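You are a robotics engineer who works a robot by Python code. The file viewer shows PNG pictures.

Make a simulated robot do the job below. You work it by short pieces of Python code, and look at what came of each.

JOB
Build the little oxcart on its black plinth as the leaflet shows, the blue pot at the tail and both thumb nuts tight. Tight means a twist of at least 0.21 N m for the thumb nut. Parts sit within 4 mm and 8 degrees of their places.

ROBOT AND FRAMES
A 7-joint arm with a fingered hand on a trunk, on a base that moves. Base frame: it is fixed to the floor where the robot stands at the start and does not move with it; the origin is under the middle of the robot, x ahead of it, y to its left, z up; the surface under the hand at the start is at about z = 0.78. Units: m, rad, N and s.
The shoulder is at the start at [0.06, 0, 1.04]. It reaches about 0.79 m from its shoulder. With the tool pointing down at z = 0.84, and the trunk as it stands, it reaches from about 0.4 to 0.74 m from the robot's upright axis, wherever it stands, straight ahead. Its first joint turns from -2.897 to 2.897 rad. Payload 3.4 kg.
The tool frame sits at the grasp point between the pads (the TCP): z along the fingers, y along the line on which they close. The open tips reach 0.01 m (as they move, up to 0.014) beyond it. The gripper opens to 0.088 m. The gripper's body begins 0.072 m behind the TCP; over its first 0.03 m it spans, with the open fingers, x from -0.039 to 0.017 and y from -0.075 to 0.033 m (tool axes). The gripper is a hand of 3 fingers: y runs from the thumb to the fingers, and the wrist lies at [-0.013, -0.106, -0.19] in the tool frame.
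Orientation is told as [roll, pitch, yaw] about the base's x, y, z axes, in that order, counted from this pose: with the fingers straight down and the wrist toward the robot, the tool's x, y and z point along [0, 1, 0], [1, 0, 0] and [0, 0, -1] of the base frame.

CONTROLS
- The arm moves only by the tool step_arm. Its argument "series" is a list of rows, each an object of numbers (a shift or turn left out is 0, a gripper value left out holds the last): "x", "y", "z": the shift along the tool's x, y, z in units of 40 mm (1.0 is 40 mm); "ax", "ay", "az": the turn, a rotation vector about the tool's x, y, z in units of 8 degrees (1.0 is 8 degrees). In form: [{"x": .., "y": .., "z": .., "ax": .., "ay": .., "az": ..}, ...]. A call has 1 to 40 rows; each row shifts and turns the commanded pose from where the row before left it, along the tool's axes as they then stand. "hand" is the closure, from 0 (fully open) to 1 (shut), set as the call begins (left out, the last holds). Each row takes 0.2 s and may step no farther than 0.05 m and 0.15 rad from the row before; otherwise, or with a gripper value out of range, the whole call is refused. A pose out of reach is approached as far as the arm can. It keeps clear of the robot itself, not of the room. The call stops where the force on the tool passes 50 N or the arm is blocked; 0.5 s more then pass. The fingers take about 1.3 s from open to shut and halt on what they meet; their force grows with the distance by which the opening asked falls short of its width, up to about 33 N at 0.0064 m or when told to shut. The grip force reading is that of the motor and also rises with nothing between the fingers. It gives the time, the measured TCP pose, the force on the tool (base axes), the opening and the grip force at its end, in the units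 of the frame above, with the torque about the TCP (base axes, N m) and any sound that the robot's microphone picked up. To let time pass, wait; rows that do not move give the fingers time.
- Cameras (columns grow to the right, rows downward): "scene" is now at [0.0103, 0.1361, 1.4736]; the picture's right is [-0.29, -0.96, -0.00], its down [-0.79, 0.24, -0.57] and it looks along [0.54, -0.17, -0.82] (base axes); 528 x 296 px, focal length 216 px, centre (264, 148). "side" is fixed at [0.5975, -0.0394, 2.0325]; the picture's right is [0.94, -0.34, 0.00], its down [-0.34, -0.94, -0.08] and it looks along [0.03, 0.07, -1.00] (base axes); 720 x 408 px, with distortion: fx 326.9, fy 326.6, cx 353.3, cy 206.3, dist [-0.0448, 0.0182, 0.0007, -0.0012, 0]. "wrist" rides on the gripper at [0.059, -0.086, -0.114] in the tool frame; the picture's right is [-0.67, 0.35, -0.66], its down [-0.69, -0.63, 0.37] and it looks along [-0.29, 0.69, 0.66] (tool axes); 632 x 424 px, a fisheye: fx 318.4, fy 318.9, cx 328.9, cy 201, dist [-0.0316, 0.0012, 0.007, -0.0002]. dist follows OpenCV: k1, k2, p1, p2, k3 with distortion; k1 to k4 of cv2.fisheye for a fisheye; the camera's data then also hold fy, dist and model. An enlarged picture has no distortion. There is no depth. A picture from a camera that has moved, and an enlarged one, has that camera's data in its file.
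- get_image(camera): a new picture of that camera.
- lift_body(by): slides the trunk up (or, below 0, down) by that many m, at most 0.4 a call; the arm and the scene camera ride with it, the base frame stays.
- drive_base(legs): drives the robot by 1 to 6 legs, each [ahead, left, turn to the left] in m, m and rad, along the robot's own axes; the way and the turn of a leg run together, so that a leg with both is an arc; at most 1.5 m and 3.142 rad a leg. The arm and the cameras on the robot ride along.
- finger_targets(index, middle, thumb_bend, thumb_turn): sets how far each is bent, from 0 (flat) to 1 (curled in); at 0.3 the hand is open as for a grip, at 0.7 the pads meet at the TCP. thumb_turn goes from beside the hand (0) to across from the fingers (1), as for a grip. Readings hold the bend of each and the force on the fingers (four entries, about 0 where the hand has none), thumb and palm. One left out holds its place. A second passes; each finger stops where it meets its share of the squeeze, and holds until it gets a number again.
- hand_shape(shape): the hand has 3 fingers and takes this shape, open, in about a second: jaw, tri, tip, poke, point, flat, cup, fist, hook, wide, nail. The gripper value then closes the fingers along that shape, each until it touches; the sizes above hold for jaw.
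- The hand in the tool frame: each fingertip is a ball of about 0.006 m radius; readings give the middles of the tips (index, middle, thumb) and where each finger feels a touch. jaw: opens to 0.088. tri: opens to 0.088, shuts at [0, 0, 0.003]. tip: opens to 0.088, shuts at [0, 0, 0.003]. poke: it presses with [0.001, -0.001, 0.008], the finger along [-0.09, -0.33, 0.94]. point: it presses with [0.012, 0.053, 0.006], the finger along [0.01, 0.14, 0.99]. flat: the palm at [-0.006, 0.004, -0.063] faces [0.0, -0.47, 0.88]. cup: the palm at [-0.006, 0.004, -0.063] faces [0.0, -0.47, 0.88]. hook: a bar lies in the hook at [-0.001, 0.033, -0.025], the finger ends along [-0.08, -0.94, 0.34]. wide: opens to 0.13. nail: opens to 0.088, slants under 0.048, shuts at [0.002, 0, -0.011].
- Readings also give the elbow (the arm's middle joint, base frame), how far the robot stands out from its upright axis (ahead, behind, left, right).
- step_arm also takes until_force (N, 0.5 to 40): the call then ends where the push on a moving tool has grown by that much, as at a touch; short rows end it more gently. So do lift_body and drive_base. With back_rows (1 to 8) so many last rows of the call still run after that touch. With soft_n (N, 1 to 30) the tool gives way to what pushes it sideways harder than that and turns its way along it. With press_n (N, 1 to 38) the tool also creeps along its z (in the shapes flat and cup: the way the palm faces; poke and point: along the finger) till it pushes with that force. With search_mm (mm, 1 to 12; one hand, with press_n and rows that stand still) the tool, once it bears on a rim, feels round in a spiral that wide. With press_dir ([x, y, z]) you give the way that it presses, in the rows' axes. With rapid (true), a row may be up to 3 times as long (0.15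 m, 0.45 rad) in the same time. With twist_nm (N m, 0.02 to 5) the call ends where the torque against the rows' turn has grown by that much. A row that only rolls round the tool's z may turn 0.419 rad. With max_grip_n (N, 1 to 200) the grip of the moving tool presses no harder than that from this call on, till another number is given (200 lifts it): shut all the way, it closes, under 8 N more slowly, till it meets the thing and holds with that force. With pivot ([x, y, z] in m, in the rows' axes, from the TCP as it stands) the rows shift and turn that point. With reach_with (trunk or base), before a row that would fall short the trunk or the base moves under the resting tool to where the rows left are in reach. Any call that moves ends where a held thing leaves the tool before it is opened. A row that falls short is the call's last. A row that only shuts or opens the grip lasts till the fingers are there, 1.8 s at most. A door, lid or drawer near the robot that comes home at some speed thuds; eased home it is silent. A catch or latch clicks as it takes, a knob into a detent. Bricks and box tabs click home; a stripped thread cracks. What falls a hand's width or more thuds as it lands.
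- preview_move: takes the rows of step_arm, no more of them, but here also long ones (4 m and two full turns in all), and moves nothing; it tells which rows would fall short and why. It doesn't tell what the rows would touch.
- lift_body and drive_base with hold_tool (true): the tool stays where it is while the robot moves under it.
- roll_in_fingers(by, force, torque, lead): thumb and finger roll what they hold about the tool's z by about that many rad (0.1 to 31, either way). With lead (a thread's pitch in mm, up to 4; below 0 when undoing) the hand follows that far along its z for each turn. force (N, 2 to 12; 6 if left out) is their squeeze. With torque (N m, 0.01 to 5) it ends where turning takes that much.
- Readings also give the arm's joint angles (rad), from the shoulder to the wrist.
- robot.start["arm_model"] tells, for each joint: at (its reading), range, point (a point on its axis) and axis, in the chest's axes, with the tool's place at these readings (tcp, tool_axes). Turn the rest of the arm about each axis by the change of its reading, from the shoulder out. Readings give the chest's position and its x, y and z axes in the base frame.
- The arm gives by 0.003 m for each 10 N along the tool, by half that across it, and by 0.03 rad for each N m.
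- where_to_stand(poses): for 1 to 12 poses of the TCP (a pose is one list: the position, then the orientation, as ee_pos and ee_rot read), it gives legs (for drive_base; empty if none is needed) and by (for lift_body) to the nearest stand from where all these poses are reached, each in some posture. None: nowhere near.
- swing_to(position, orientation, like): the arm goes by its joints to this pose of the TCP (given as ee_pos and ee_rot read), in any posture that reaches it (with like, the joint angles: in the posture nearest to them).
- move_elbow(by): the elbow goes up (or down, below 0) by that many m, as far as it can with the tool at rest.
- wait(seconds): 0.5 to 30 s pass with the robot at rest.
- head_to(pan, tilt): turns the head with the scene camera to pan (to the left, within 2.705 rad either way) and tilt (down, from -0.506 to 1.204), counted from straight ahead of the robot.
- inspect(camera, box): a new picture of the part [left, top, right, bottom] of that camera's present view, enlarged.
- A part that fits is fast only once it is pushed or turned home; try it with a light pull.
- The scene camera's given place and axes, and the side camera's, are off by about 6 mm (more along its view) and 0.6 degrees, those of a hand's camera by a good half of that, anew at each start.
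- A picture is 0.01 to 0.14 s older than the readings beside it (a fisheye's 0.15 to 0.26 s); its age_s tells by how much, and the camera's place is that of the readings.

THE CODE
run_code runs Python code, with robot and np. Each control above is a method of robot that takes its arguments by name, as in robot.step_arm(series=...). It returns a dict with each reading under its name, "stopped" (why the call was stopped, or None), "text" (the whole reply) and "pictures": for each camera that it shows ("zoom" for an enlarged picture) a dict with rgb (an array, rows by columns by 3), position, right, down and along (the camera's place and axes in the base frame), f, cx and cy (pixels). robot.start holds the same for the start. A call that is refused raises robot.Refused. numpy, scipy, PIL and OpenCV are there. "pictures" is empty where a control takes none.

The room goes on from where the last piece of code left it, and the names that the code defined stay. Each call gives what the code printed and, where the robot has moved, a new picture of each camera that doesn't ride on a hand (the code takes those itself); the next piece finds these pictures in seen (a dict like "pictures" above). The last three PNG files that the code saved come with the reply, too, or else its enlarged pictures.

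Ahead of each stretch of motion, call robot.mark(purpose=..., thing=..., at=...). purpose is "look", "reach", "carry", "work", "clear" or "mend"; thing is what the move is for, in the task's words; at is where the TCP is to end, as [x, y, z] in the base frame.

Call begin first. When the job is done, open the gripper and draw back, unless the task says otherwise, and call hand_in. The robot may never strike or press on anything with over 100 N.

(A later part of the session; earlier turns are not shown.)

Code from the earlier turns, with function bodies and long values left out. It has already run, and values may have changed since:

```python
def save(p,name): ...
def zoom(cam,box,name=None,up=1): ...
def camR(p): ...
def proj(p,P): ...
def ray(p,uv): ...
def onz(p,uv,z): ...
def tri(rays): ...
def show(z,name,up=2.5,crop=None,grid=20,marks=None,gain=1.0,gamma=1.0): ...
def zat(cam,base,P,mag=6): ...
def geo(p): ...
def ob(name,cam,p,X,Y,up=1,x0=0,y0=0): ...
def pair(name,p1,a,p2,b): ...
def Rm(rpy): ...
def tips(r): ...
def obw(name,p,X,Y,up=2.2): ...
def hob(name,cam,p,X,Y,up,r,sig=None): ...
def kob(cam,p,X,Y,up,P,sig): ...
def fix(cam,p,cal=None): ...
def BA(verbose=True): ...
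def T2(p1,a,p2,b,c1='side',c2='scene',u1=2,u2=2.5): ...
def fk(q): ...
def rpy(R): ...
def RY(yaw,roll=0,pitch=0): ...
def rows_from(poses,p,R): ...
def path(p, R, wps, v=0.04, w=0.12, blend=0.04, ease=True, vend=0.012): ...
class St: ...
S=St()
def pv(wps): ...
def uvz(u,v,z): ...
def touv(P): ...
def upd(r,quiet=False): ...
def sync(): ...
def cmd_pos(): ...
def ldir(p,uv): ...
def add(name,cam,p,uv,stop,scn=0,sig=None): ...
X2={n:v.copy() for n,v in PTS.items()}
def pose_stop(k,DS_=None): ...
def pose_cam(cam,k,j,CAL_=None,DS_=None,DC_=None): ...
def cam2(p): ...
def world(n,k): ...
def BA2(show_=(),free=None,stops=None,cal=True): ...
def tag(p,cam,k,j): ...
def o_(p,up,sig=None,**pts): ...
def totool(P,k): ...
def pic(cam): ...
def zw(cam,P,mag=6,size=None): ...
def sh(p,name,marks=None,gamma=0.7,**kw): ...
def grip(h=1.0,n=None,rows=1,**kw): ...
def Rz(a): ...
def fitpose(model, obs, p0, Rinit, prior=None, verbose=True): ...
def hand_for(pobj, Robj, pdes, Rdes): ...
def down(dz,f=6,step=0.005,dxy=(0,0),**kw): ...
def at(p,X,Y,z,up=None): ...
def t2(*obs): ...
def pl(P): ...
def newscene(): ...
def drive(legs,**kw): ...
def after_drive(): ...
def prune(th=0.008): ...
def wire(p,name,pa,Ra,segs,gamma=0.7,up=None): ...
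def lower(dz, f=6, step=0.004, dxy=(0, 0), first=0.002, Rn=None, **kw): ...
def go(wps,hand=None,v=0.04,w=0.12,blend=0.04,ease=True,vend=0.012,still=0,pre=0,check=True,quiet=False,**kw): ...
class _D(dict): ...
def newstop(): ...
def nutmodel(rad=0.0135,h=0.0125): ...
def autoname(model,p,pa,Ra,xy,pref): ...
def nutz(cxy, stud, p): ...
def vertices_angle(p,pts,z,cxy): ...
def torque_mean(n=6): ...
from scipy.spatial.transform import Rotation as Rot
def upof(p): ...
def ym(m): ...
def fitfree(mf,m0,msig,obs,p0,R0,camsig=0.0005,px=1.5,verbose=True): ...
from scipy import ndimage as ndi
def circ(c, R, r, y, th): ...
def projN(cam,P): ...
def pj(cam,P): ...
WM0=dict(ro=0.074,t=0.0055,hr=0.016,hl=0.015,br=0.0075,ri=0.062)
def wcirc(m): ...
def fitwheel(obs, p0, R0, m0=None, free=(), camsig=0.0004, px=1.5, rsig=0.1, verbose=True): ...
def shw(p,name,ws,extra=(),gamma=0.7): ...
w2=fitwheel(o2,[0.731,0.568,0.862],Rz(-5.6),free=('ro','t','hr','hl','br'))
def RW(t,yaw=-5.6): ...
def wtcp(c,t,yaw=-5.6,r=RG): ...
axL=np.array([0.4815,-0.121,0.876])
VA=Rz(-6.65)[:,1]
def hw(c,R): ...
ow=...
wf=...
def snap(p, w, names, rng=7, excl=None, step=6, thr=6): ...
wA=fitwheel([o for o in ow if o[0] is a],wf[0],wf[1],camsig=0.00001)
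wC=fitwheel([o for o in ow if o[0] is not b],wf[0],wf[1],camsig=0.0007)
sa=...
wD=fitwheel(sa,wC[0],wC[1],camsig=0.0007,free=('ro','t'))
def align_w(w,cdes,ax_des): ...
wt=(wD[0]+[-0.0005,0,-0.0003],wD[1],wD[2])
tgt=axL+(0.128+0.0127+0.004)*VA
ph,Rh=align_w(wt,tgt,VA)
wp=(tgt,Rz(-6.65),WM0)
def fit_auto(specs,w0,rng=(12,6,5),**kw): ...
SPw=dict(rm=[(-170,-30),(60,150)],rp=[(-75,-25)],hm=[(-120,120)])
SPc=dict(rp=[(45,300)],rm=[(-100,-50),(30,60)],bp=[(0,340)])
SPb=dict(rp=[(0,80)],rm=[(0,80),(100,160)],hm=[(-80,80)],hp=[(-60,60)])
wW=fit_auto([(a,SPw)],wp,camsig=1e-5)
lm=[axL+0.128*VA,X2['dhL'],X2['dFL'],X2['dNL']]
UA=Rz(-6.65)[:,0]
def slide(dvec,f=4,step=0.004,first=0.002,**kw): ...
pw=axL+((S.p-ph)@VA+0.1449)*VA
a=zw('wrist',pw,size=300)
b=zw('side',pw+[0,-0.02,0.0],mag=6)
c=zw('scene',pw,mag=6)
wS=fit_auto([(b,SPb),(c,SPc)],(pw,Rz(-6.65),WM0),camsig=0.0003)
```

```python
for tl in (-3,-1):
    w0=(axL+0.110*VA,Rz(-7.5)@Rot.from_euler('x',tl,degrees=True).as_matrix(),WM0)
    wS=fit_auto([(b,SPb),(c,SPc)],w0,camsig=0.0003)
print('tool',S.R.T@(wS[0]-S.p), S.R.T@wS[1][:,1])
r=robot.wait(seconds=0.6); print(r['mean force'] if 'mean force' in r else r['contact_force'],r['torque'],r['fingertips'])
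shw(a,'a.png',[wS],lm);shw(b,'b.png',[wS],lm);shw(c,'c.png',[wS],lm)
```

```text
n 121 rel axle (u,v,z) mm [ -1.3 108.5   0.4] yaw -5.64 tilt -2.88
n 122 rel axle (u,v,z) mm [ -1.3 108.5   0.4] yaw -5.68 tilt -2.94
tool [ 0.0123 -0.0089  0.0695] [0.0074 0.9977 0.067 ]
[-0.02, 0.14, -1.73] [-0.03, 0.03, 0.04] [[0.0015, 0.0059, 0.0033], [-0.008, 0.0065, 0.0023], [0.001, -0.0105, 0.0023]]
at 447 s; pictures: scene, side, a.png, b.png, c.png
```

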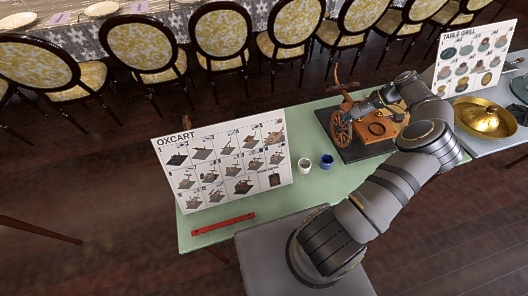

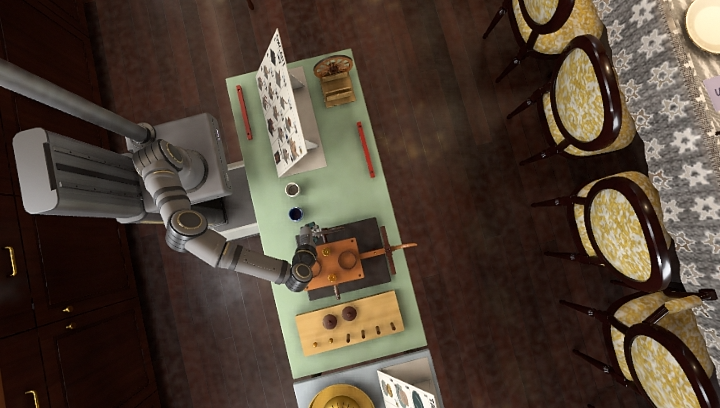

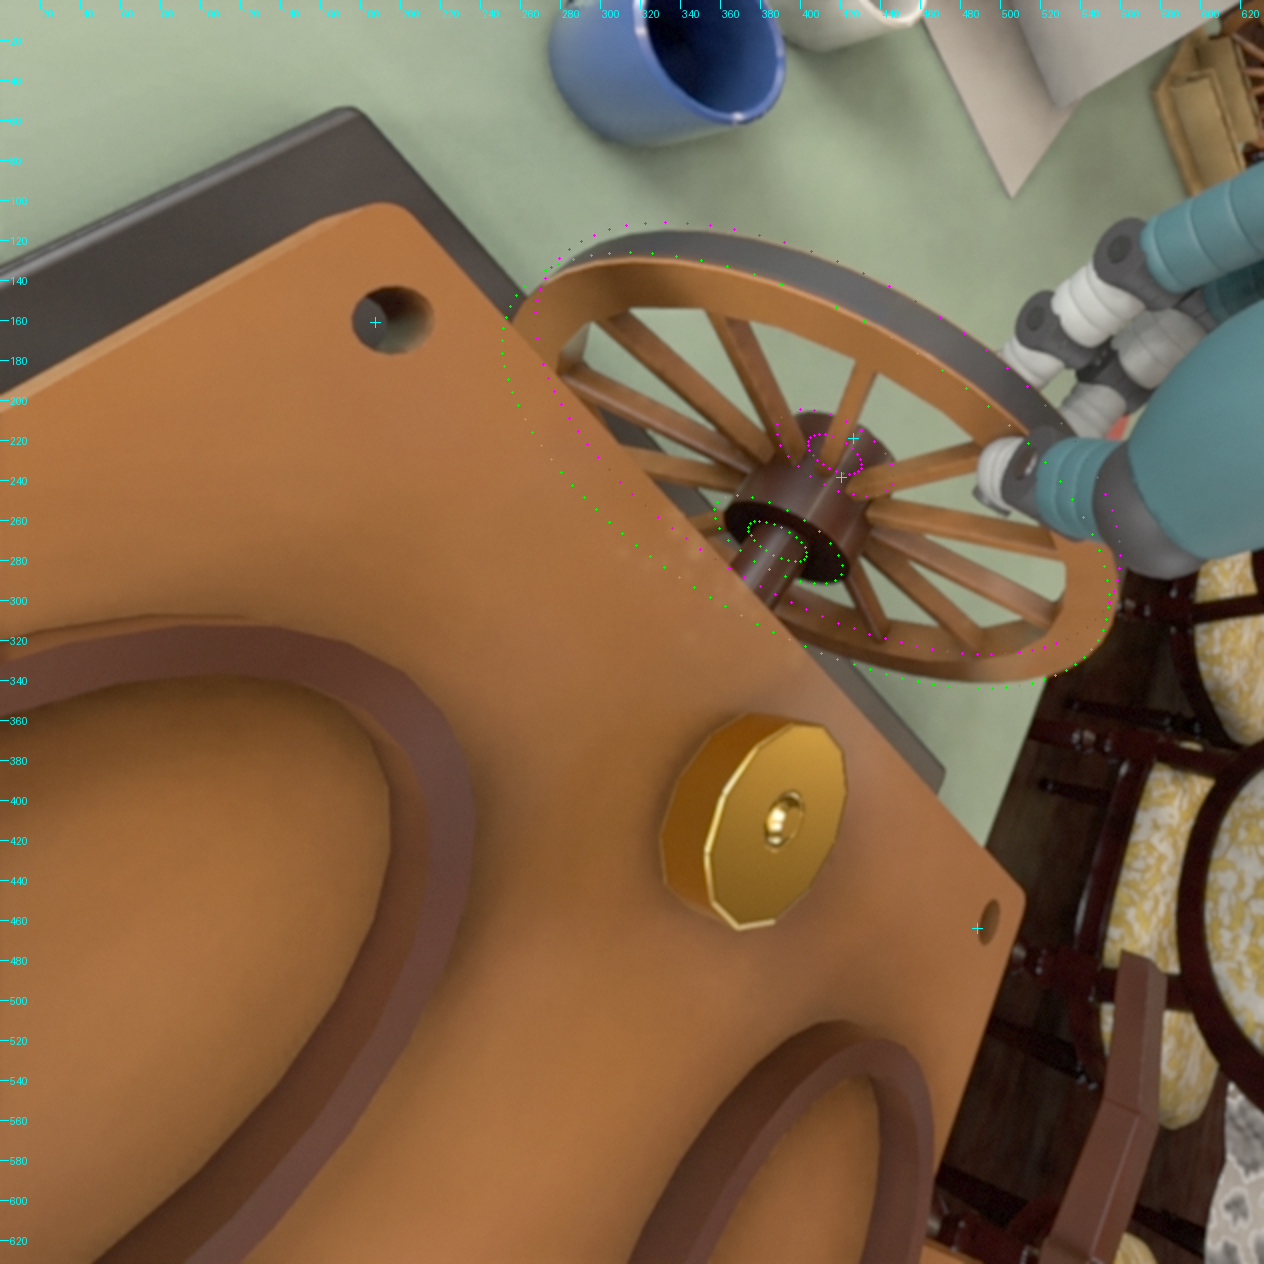

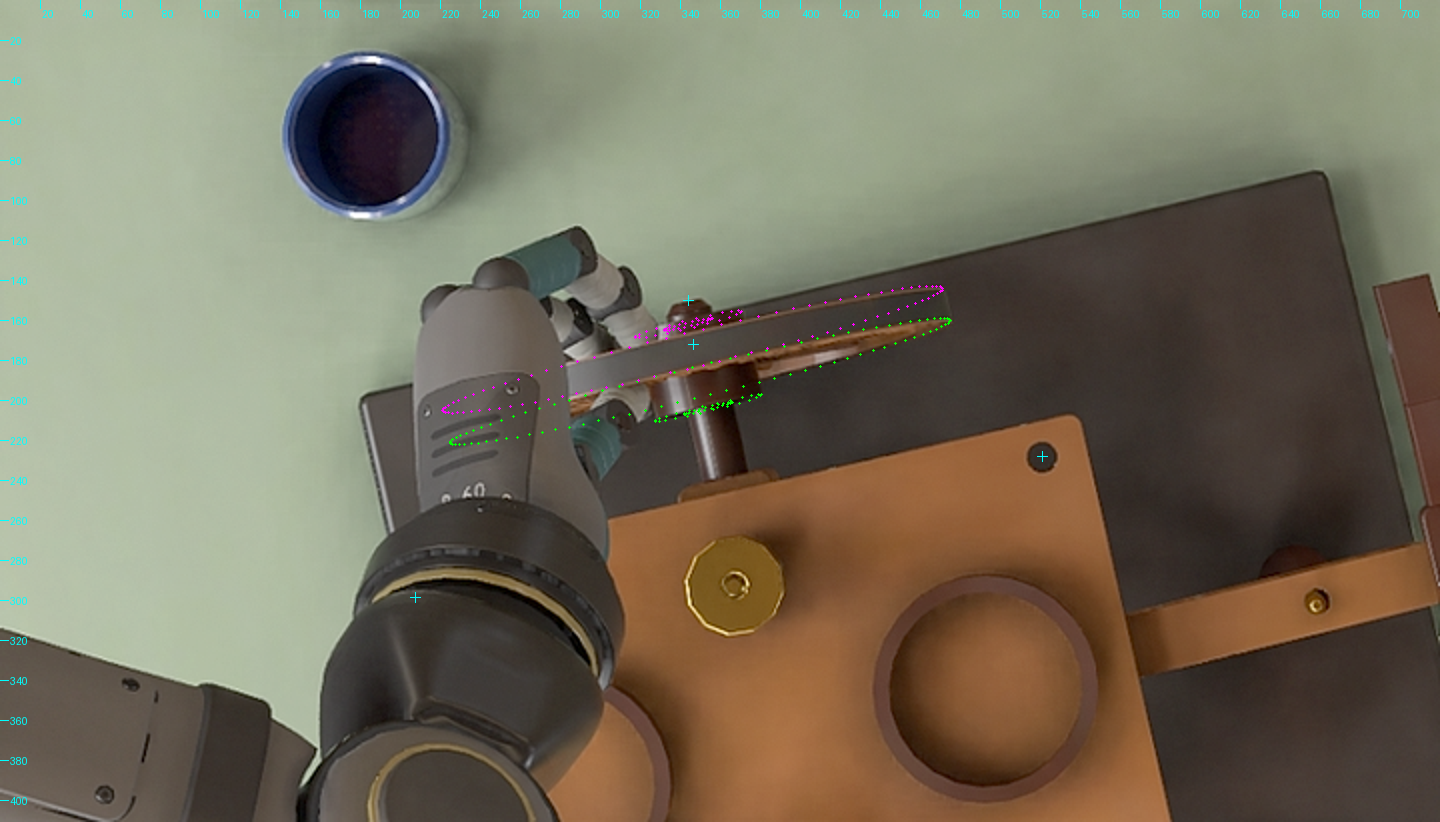

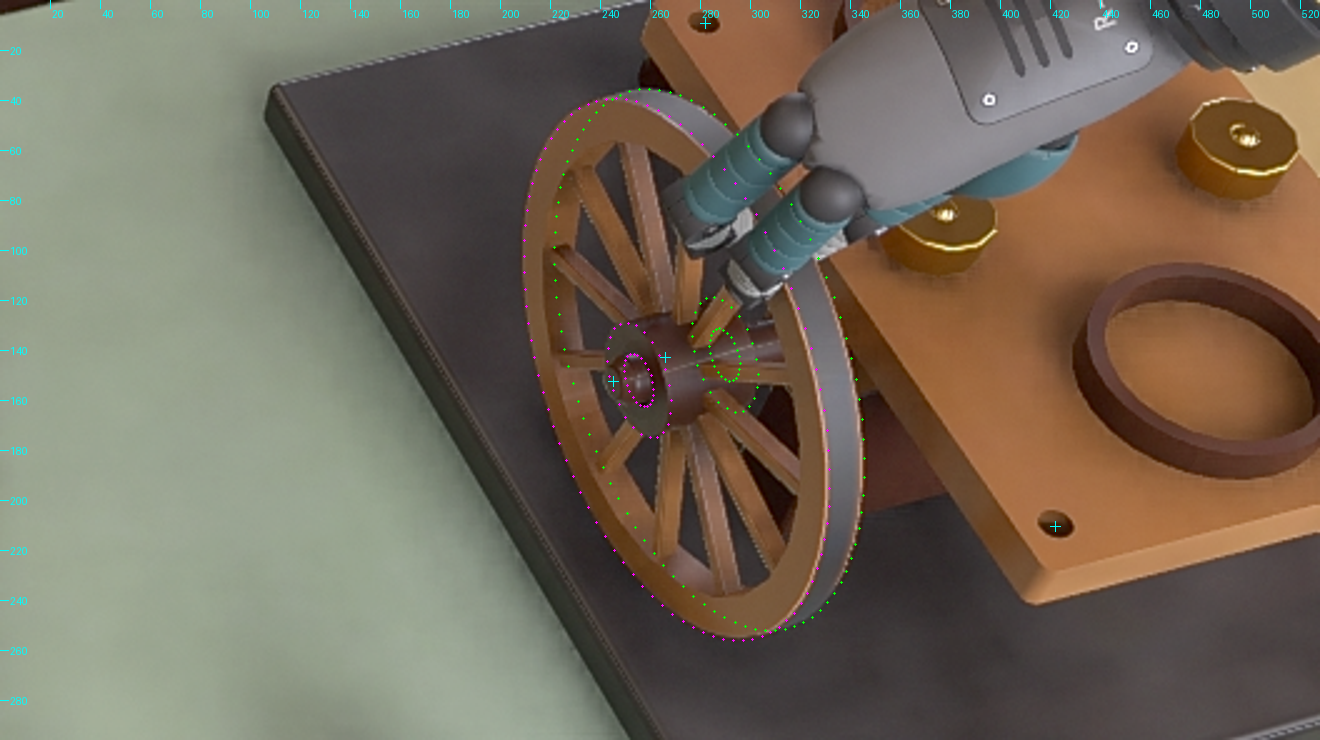

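```python
go([(S.p+0.001*UA-0.003*VA+[0,0,-0.0004],None)],v=0.01,hand=1.0,max_grip_n=10,still=2)
slide(-0.024*VA,f=3.5)
newstop()
pw=axL+0.09*VA
a=zw('wrist',pw,size=300); b=zw('side',pw+[0,-0.02,0.0],mag=6); c=zw('scene',pw,mag=6)
wS=fit_auto([(b,SPb),(c,SPc)],(pw,Rz(-6.65),WM0),camsig=0.0003)
shw(a,'a.png',[wS],lm);shw(b,'b.png',[wS],lm);shw(c,'c.png',[wS],lm)
```

```text
t 448.5 stop None pos [0.4786, -0.0072, 0.9463] rot [-22.   -1.1  85.5] F [0.3, -0.4, -1.2] T [-0.01, -0.02, 0.03] gap 0.0043 grip 10.3
  q [1.3, 1.11, 0.764, 1.035, 0.028, 1.447, -2.512] ff [6.1, 4.2, 0.0, 0.0, 10.2, 0.0] tips [[0.006, 0.0076, 0.0048], [-0.0089, 0.0074, 0.0033], [0.001, -0.0105, 0.0023]] chest [0.0733, 0.3464, 1.1096]
  > mean force: [0.05, 0.18, -1.15]
  > touch: [[0.0061, 0.0034, 0.0025], [-0.0089, 0.0028, 0.0036], [0.0002, -0.0072, 0.0023]]
  > joints allow a turn about the tool's z of: [6.283, -1.047]
t 450.2 stop None pos [0.4764, -0.0316, 0.946] rot [-21.9  -1.1  85.5] F [-0.3, 0.3, -1.8] T [0.01, 0.04, 0.04] gap 0.0055 grip 10.0
  q [1.251, 1.192, 0.744, 0.846, 0.01, 1.548, -2.524] ff [5.6, 4.3, 0.0, 0.1, 9.5, 0.1] tips [[0.0061, 0.0076, 0.0027], [-0.0089, 0.0074, 0.0033], [0.001, -0.0105, 0.0023]] chest [0.0733, 0.3463, 1.1096]
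  > touch: [[0.0064, 0.0024, 0.0027], [-0.0091, 0.0027, 0.0033], [0.0018, -0.0067, 0.0015]]
  > joints allow a turn about the tool's z of: [6.283, -0.698]
cmd [ 0.4756 -0.0317  0.9449] [173.5921  21.2595 165.4054]
slid 0.0249 of 0.024
n 117 rel axle (u,v,z) mm [-0.9 87.7 -1.5] yaw -6.63 tilt 0.28
at 450 s; pictures: scene, side, a.png, b.png, c.png
```

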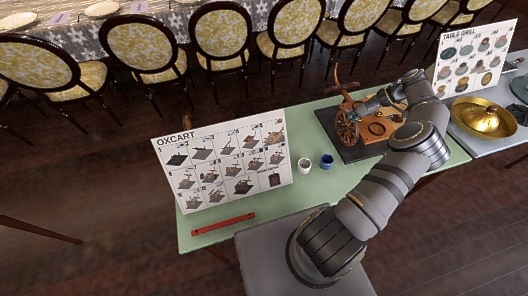

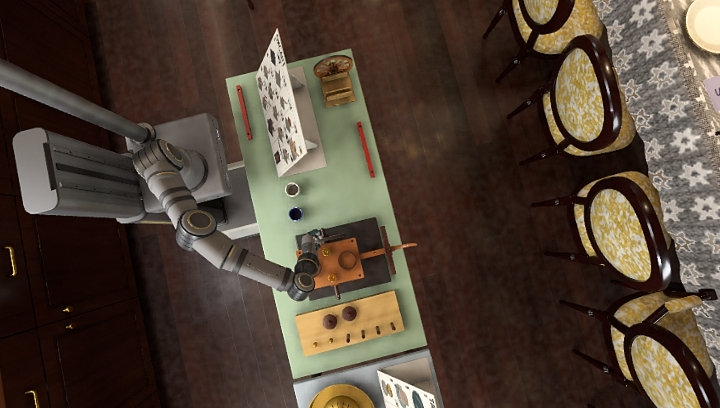

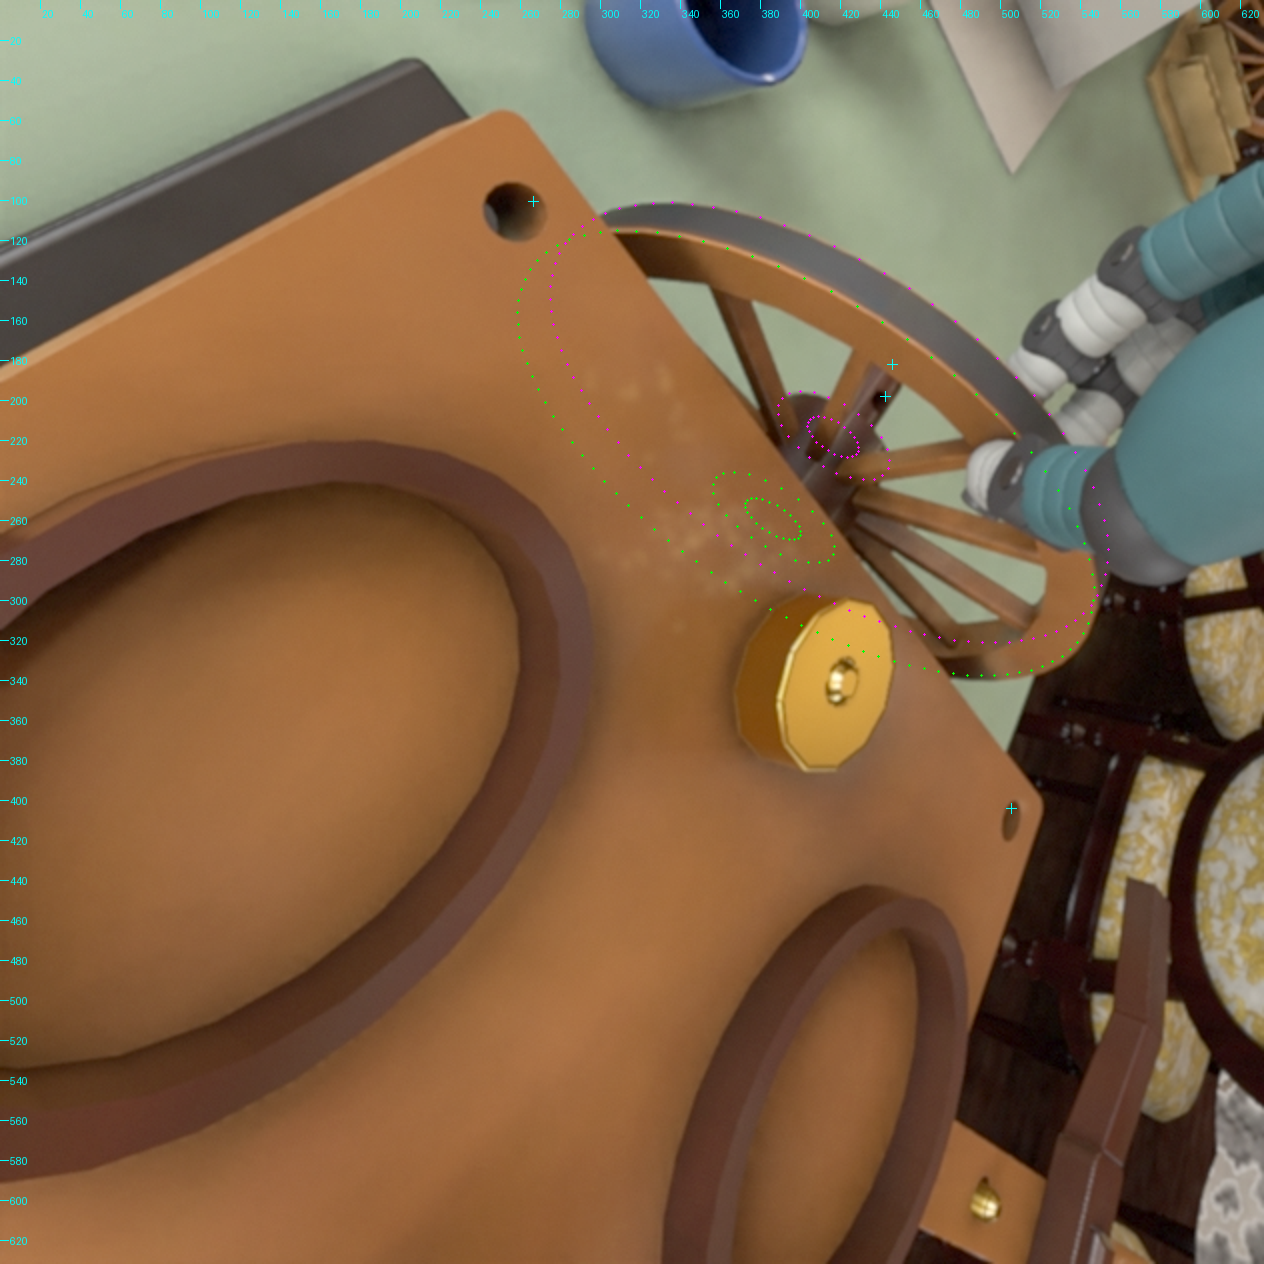

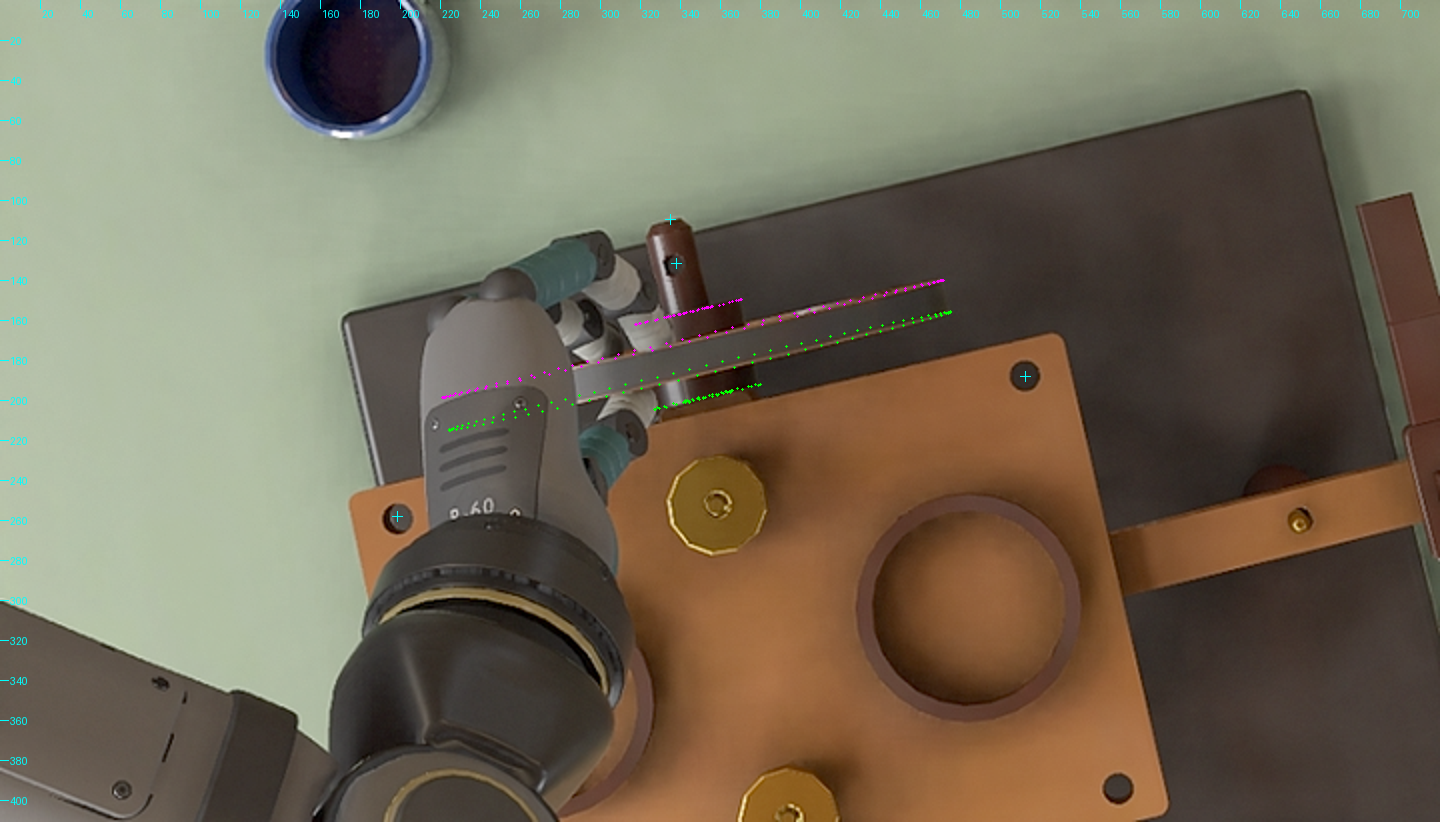

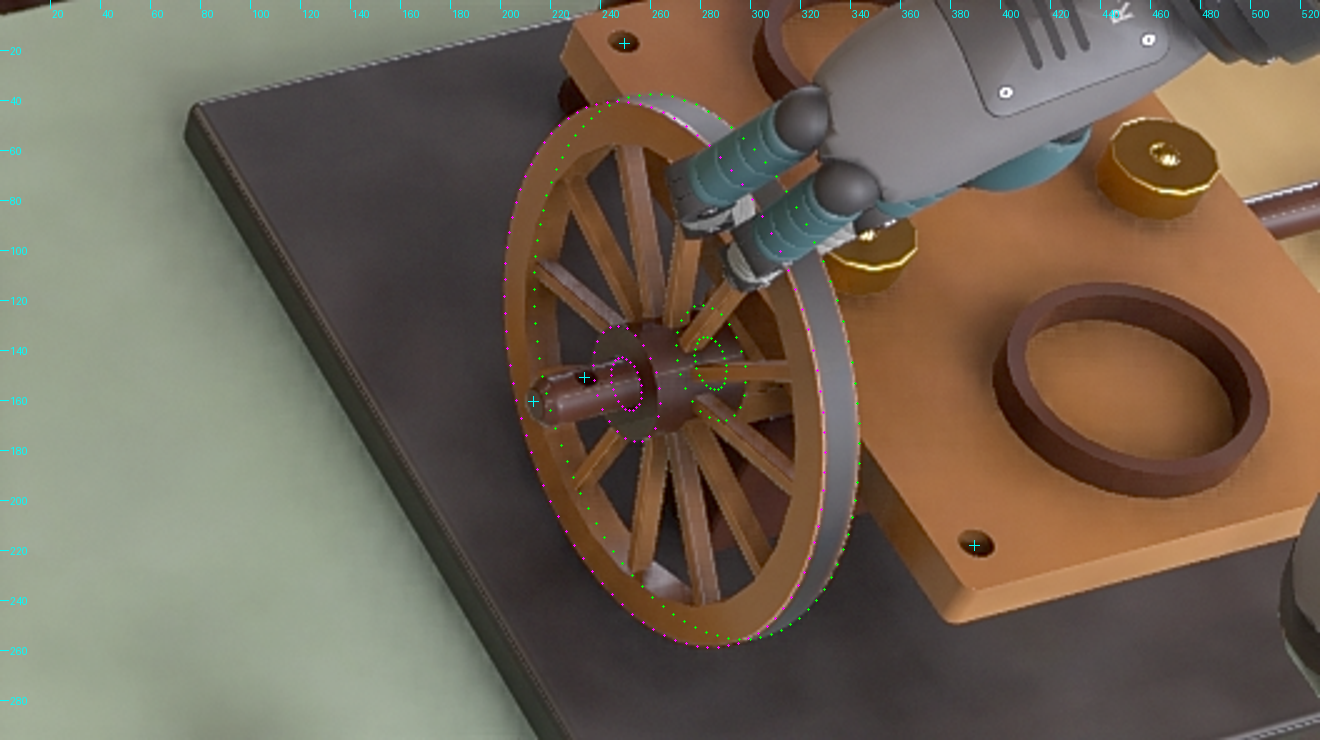

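```python
r=robot.inspect(camera='scene',box=[255,166,299,191]); z=r['pictures']['zoom']
from PIL import Image
Image.fromarray(z['rgb']).resize((1584,888),Image.BICUBIC).save('a.png')
r=robot.inspect(camera='scene',box=[222,172,266,197]); z2=r['pictures']['zoom']
Image.fromarray(z2['rgb']).resize((1584,888),Image.BICUBIC).save('b.png')
```

```text
at 450 s; pictures: a.png, b.png
```

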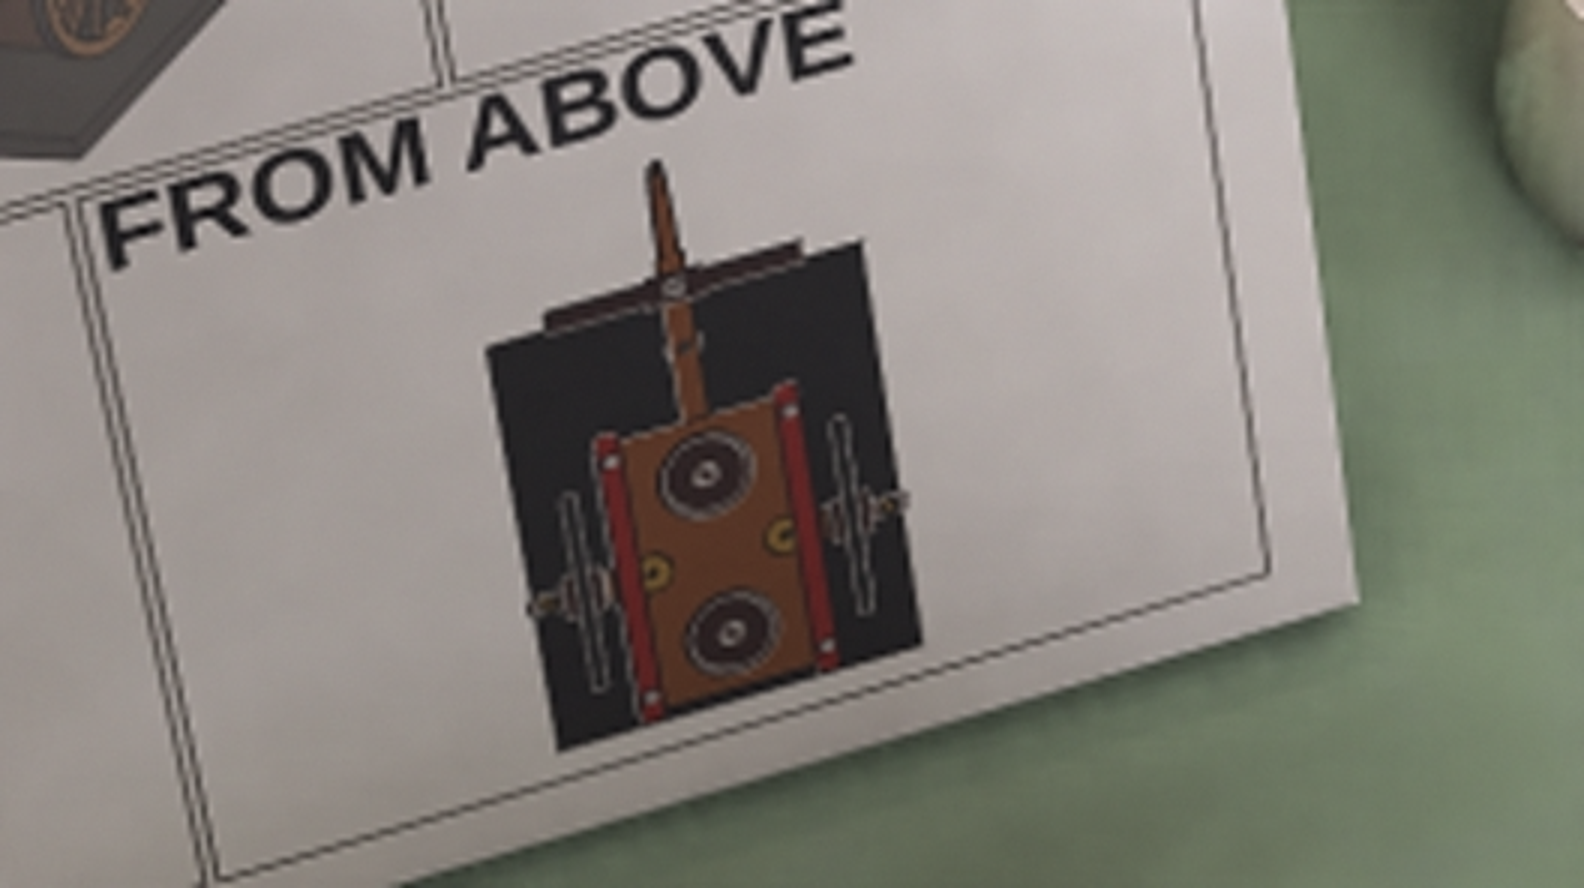

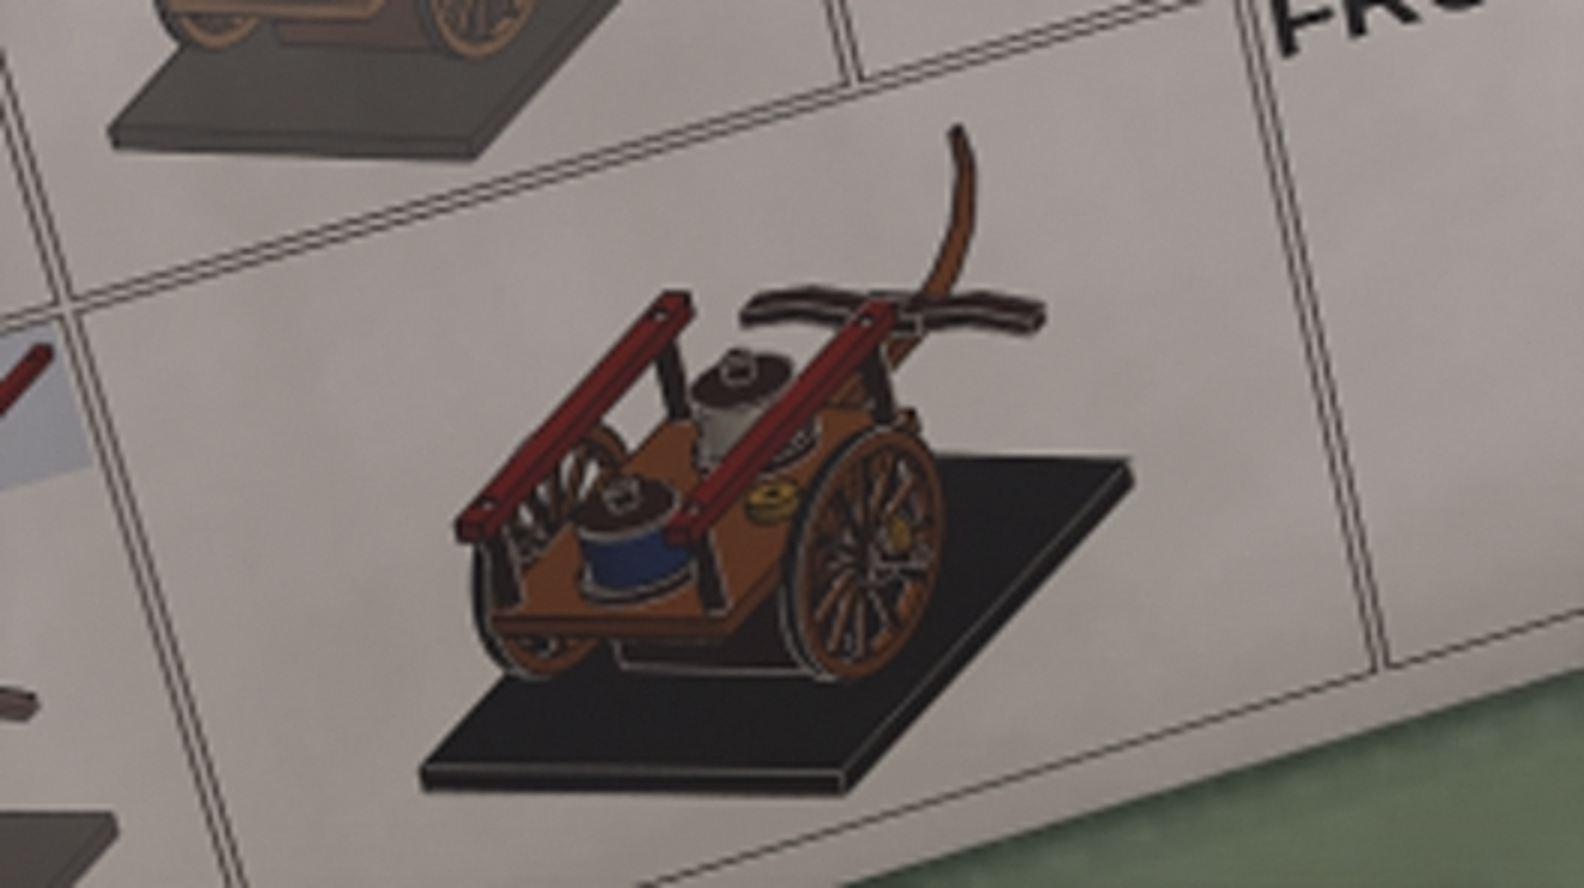

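```python
go([(S.p+0.002*VA+[0,0,-0.0005],None)],v=0.01,quiet=True)
robot.mark(purpose='clear',thing='wheel',at=[float(x) for x in S.p+[0,0,0.04]])
go([(S.p+[0,0,0.04],None)],hand=0.6,pre=3,quiet=True)
pg,Rg=wtcp(w2[0]+[0,0,-0.0005],15)
hov=pg+[0,0,0.028]
robot.mark(purpose='reach',thing='wheel',at=[float(x) for x in pg])
wps=[(uvz(0.64,0.2,1.01),Rg),(uvz(0.655,0.55,1.0),Rg),(hov+[0,0,0.012],Rg),(hov,Rg)]
go(wps)
newstop()
print(touv(S.r['elbow']))
a=zw('wrist',pg+[0,0,-0.02],size=300); shw(a,'a.png',[w2])
pw=axL+0.09*VA
b=zw('side',pw+[0,-0.02,0.0],mag=6); c=zw('scene',pw,mag=6)
wS=fit_auto([(b,dict(rp=[(-80,80)],rm=[(-80,80)],hp=[(-60,60)])),(c,dict(rp=[(0,350)],rm=[(-100,60)]))],(pw,Rz(-6.65),WM0),camsig=0.0003)
shw(b,'b.png',[wS],lm)
c3=zw('scene',pg,mag=4); shw(c3,'c.png',[w2])
```

```text
t 458.4 stop None pos [0.7124, 0.5588, 0.9566] rot [-15.1   0.   84.4] F [0.5, -0.1, -0.5] T [0.0, -0.01, 0.01] gap 0.034 grip 0.1
  q [-0.014, 1.107, 0.672, 0.902, -0.028, 0.819, -1.417] ff [0.1, 0.0, 0.1, 0.0, 0.0, 0.1] tips [[0.0047, 0.0234, 0.0029], [-0.0092, 0.0225, 0.0026], [-0.0001, -0.0244, 0.003]] chest [0.0744, 0.3481, 1.1082]
  > joints allow a turn about the tool's z of: [2.618, -0.175]
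[0.3414 0.3763 1.2015]
n 145 rel axle (u,v,z) mm [-1.  87.9 -1.6] yaw -6.71 tilt 0.08
at 458 s; pictures: scene, side, a.png, b.png, c.png
```

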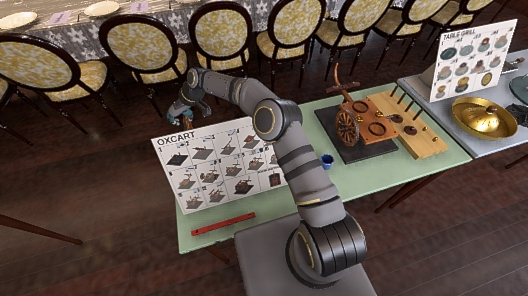

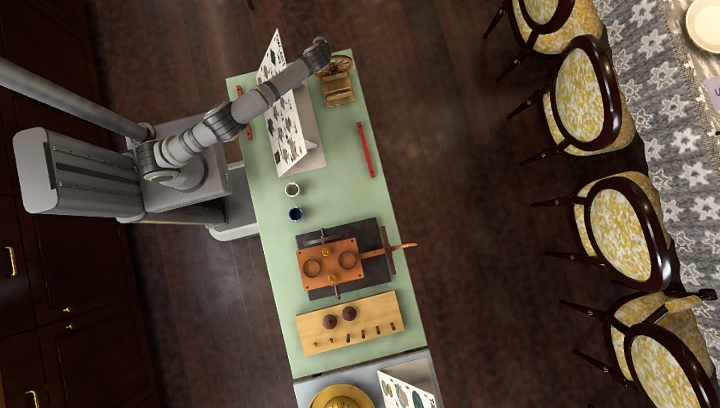

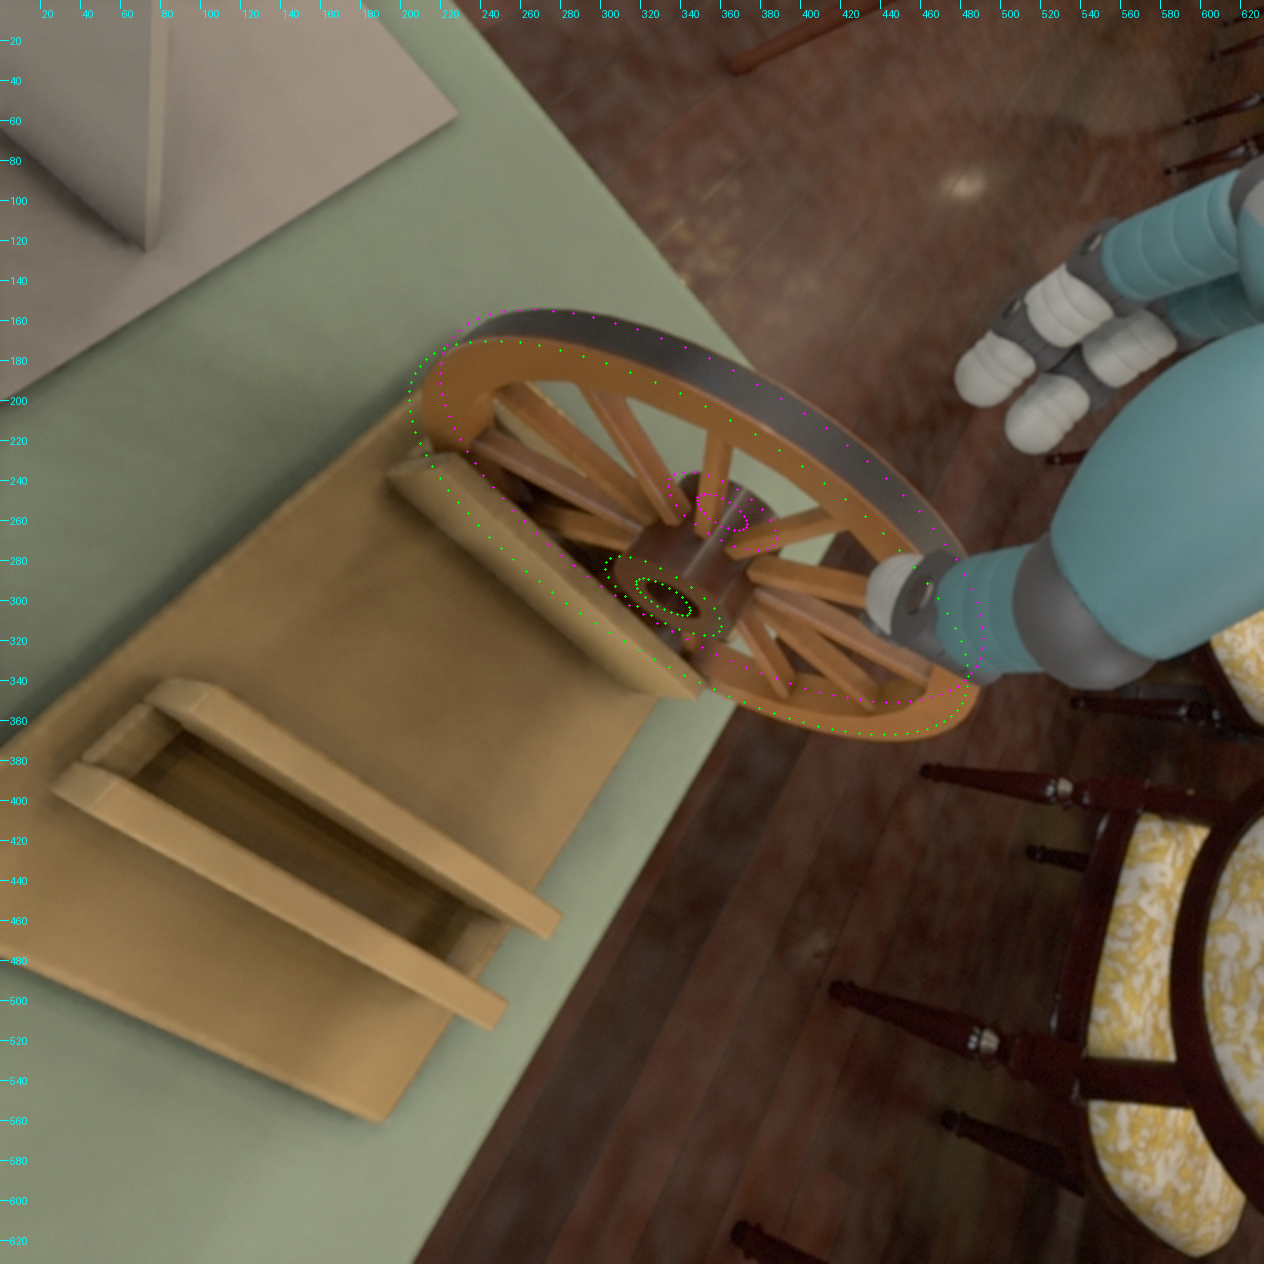

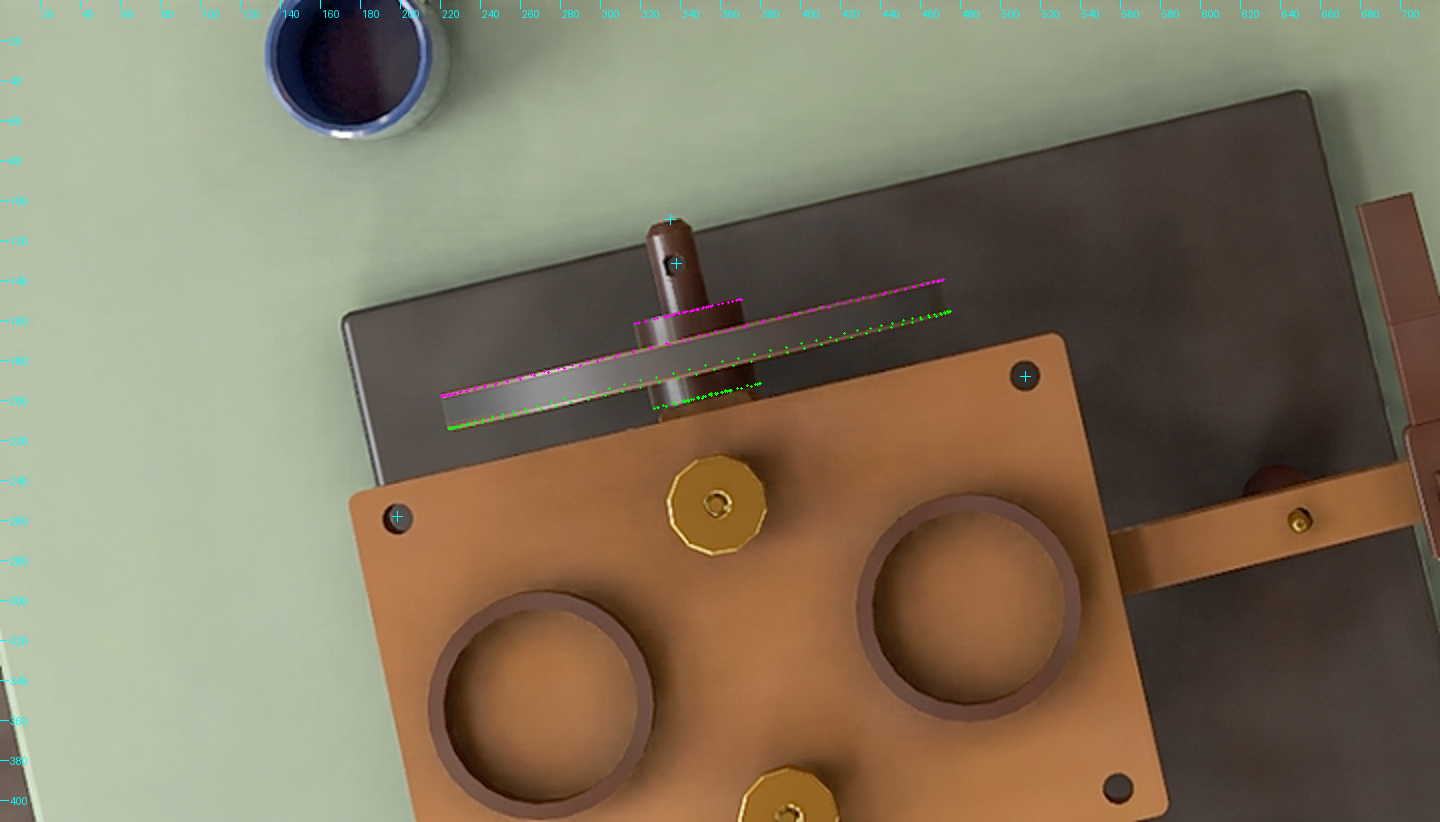

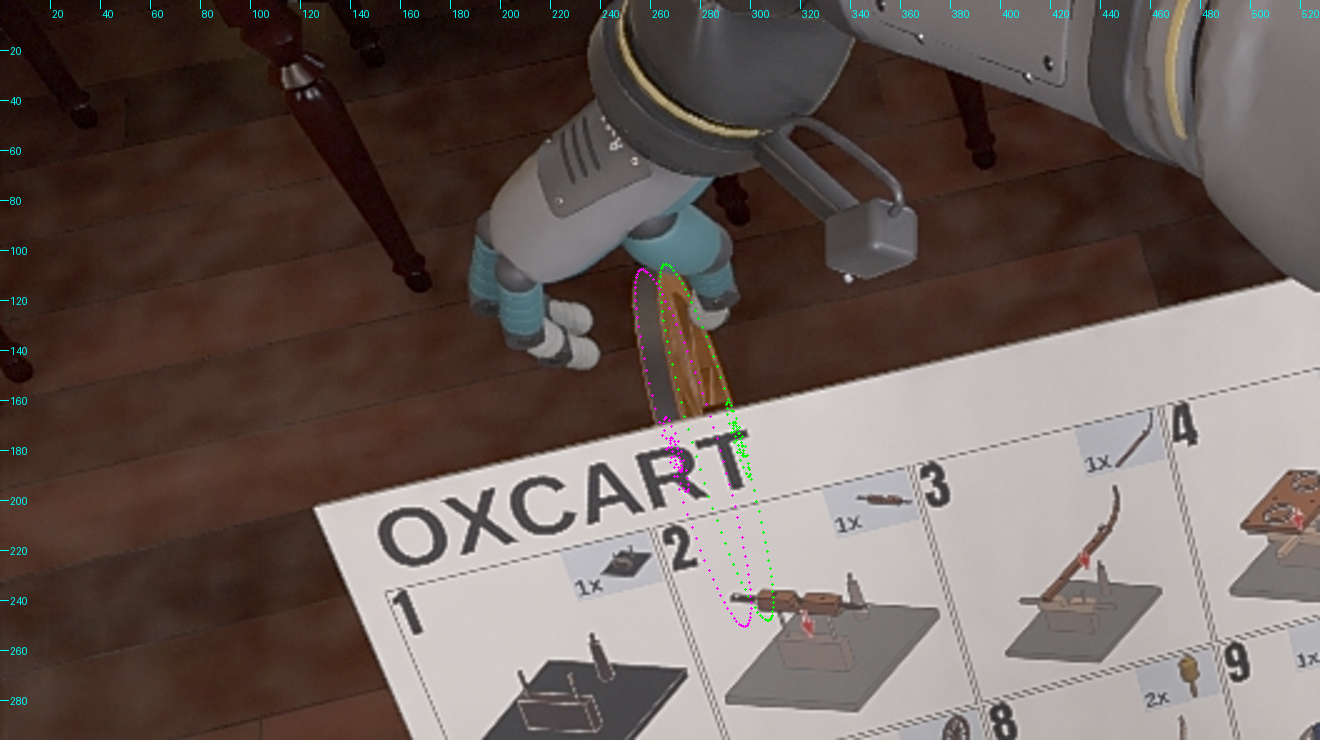

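```python
w2w=fit_auto([(a,dict(rm=[(-100,-25),(95,130)],rp=[(-75,-10)],hm=[(-120,120)]))],w2,rng=(16,8,5),camsig=1e-5)
print(w2w[0]-w2[0])
c2w=w2[0]+0.6*(w2w[0]-w2[0])
Rg=RW(22); pg=c2w+[0,0,0.0675]-0.0025*Rg[:,2]+0.0015*Rg[:,1]
print(pg,touv(pg)); 
go([(pg+[0,0,0.014],Rg),(pg,Rg)],v=0.015,w=0.06)
newstop()
a=zw('wrist',pg+[0,0,-0.03],size=300); shw(a,'a.png',[w2w],[pg])
c3=zw('scene',pg,mag=5); shw(c3,'c.png',[w2])
```

```text
n 40 rel axle (u,v,z) mm [169.6 703.2 -12.3] yaw -5.87 tilt -0.52
[0.0015 0.0004 0.0021]
[0.73   0.5593 0.9327] [0.6719 0.6278 0.9327]
t 459.6 stop None pos [0.7305, 0.5594, 0.932] rot [-21.9   0.1  84.3] F [-0.5, 1.1, 0.2] T [0.01, 0.04, 0.0] gap 0.034 grip 0.1
  q [-0.007, 1.15, 0.675, 0.937, -0.052, 0.661, -1.497] ff [0.0, 0.0, 0.0, 0.0, 0.0, 0.0] tips [[0.0047, 0.0234, 0.0029], [-0.0092, 0.0225, 0.0026], [-0.0001, -0.0244, 0.003]] chest [0.0744, 0.3482, 1.1082]
  > joints allow a turn about the tool's z of: [1.222, -0.175]
at 460 s; pictures: scene, side, a.png, c.png
```

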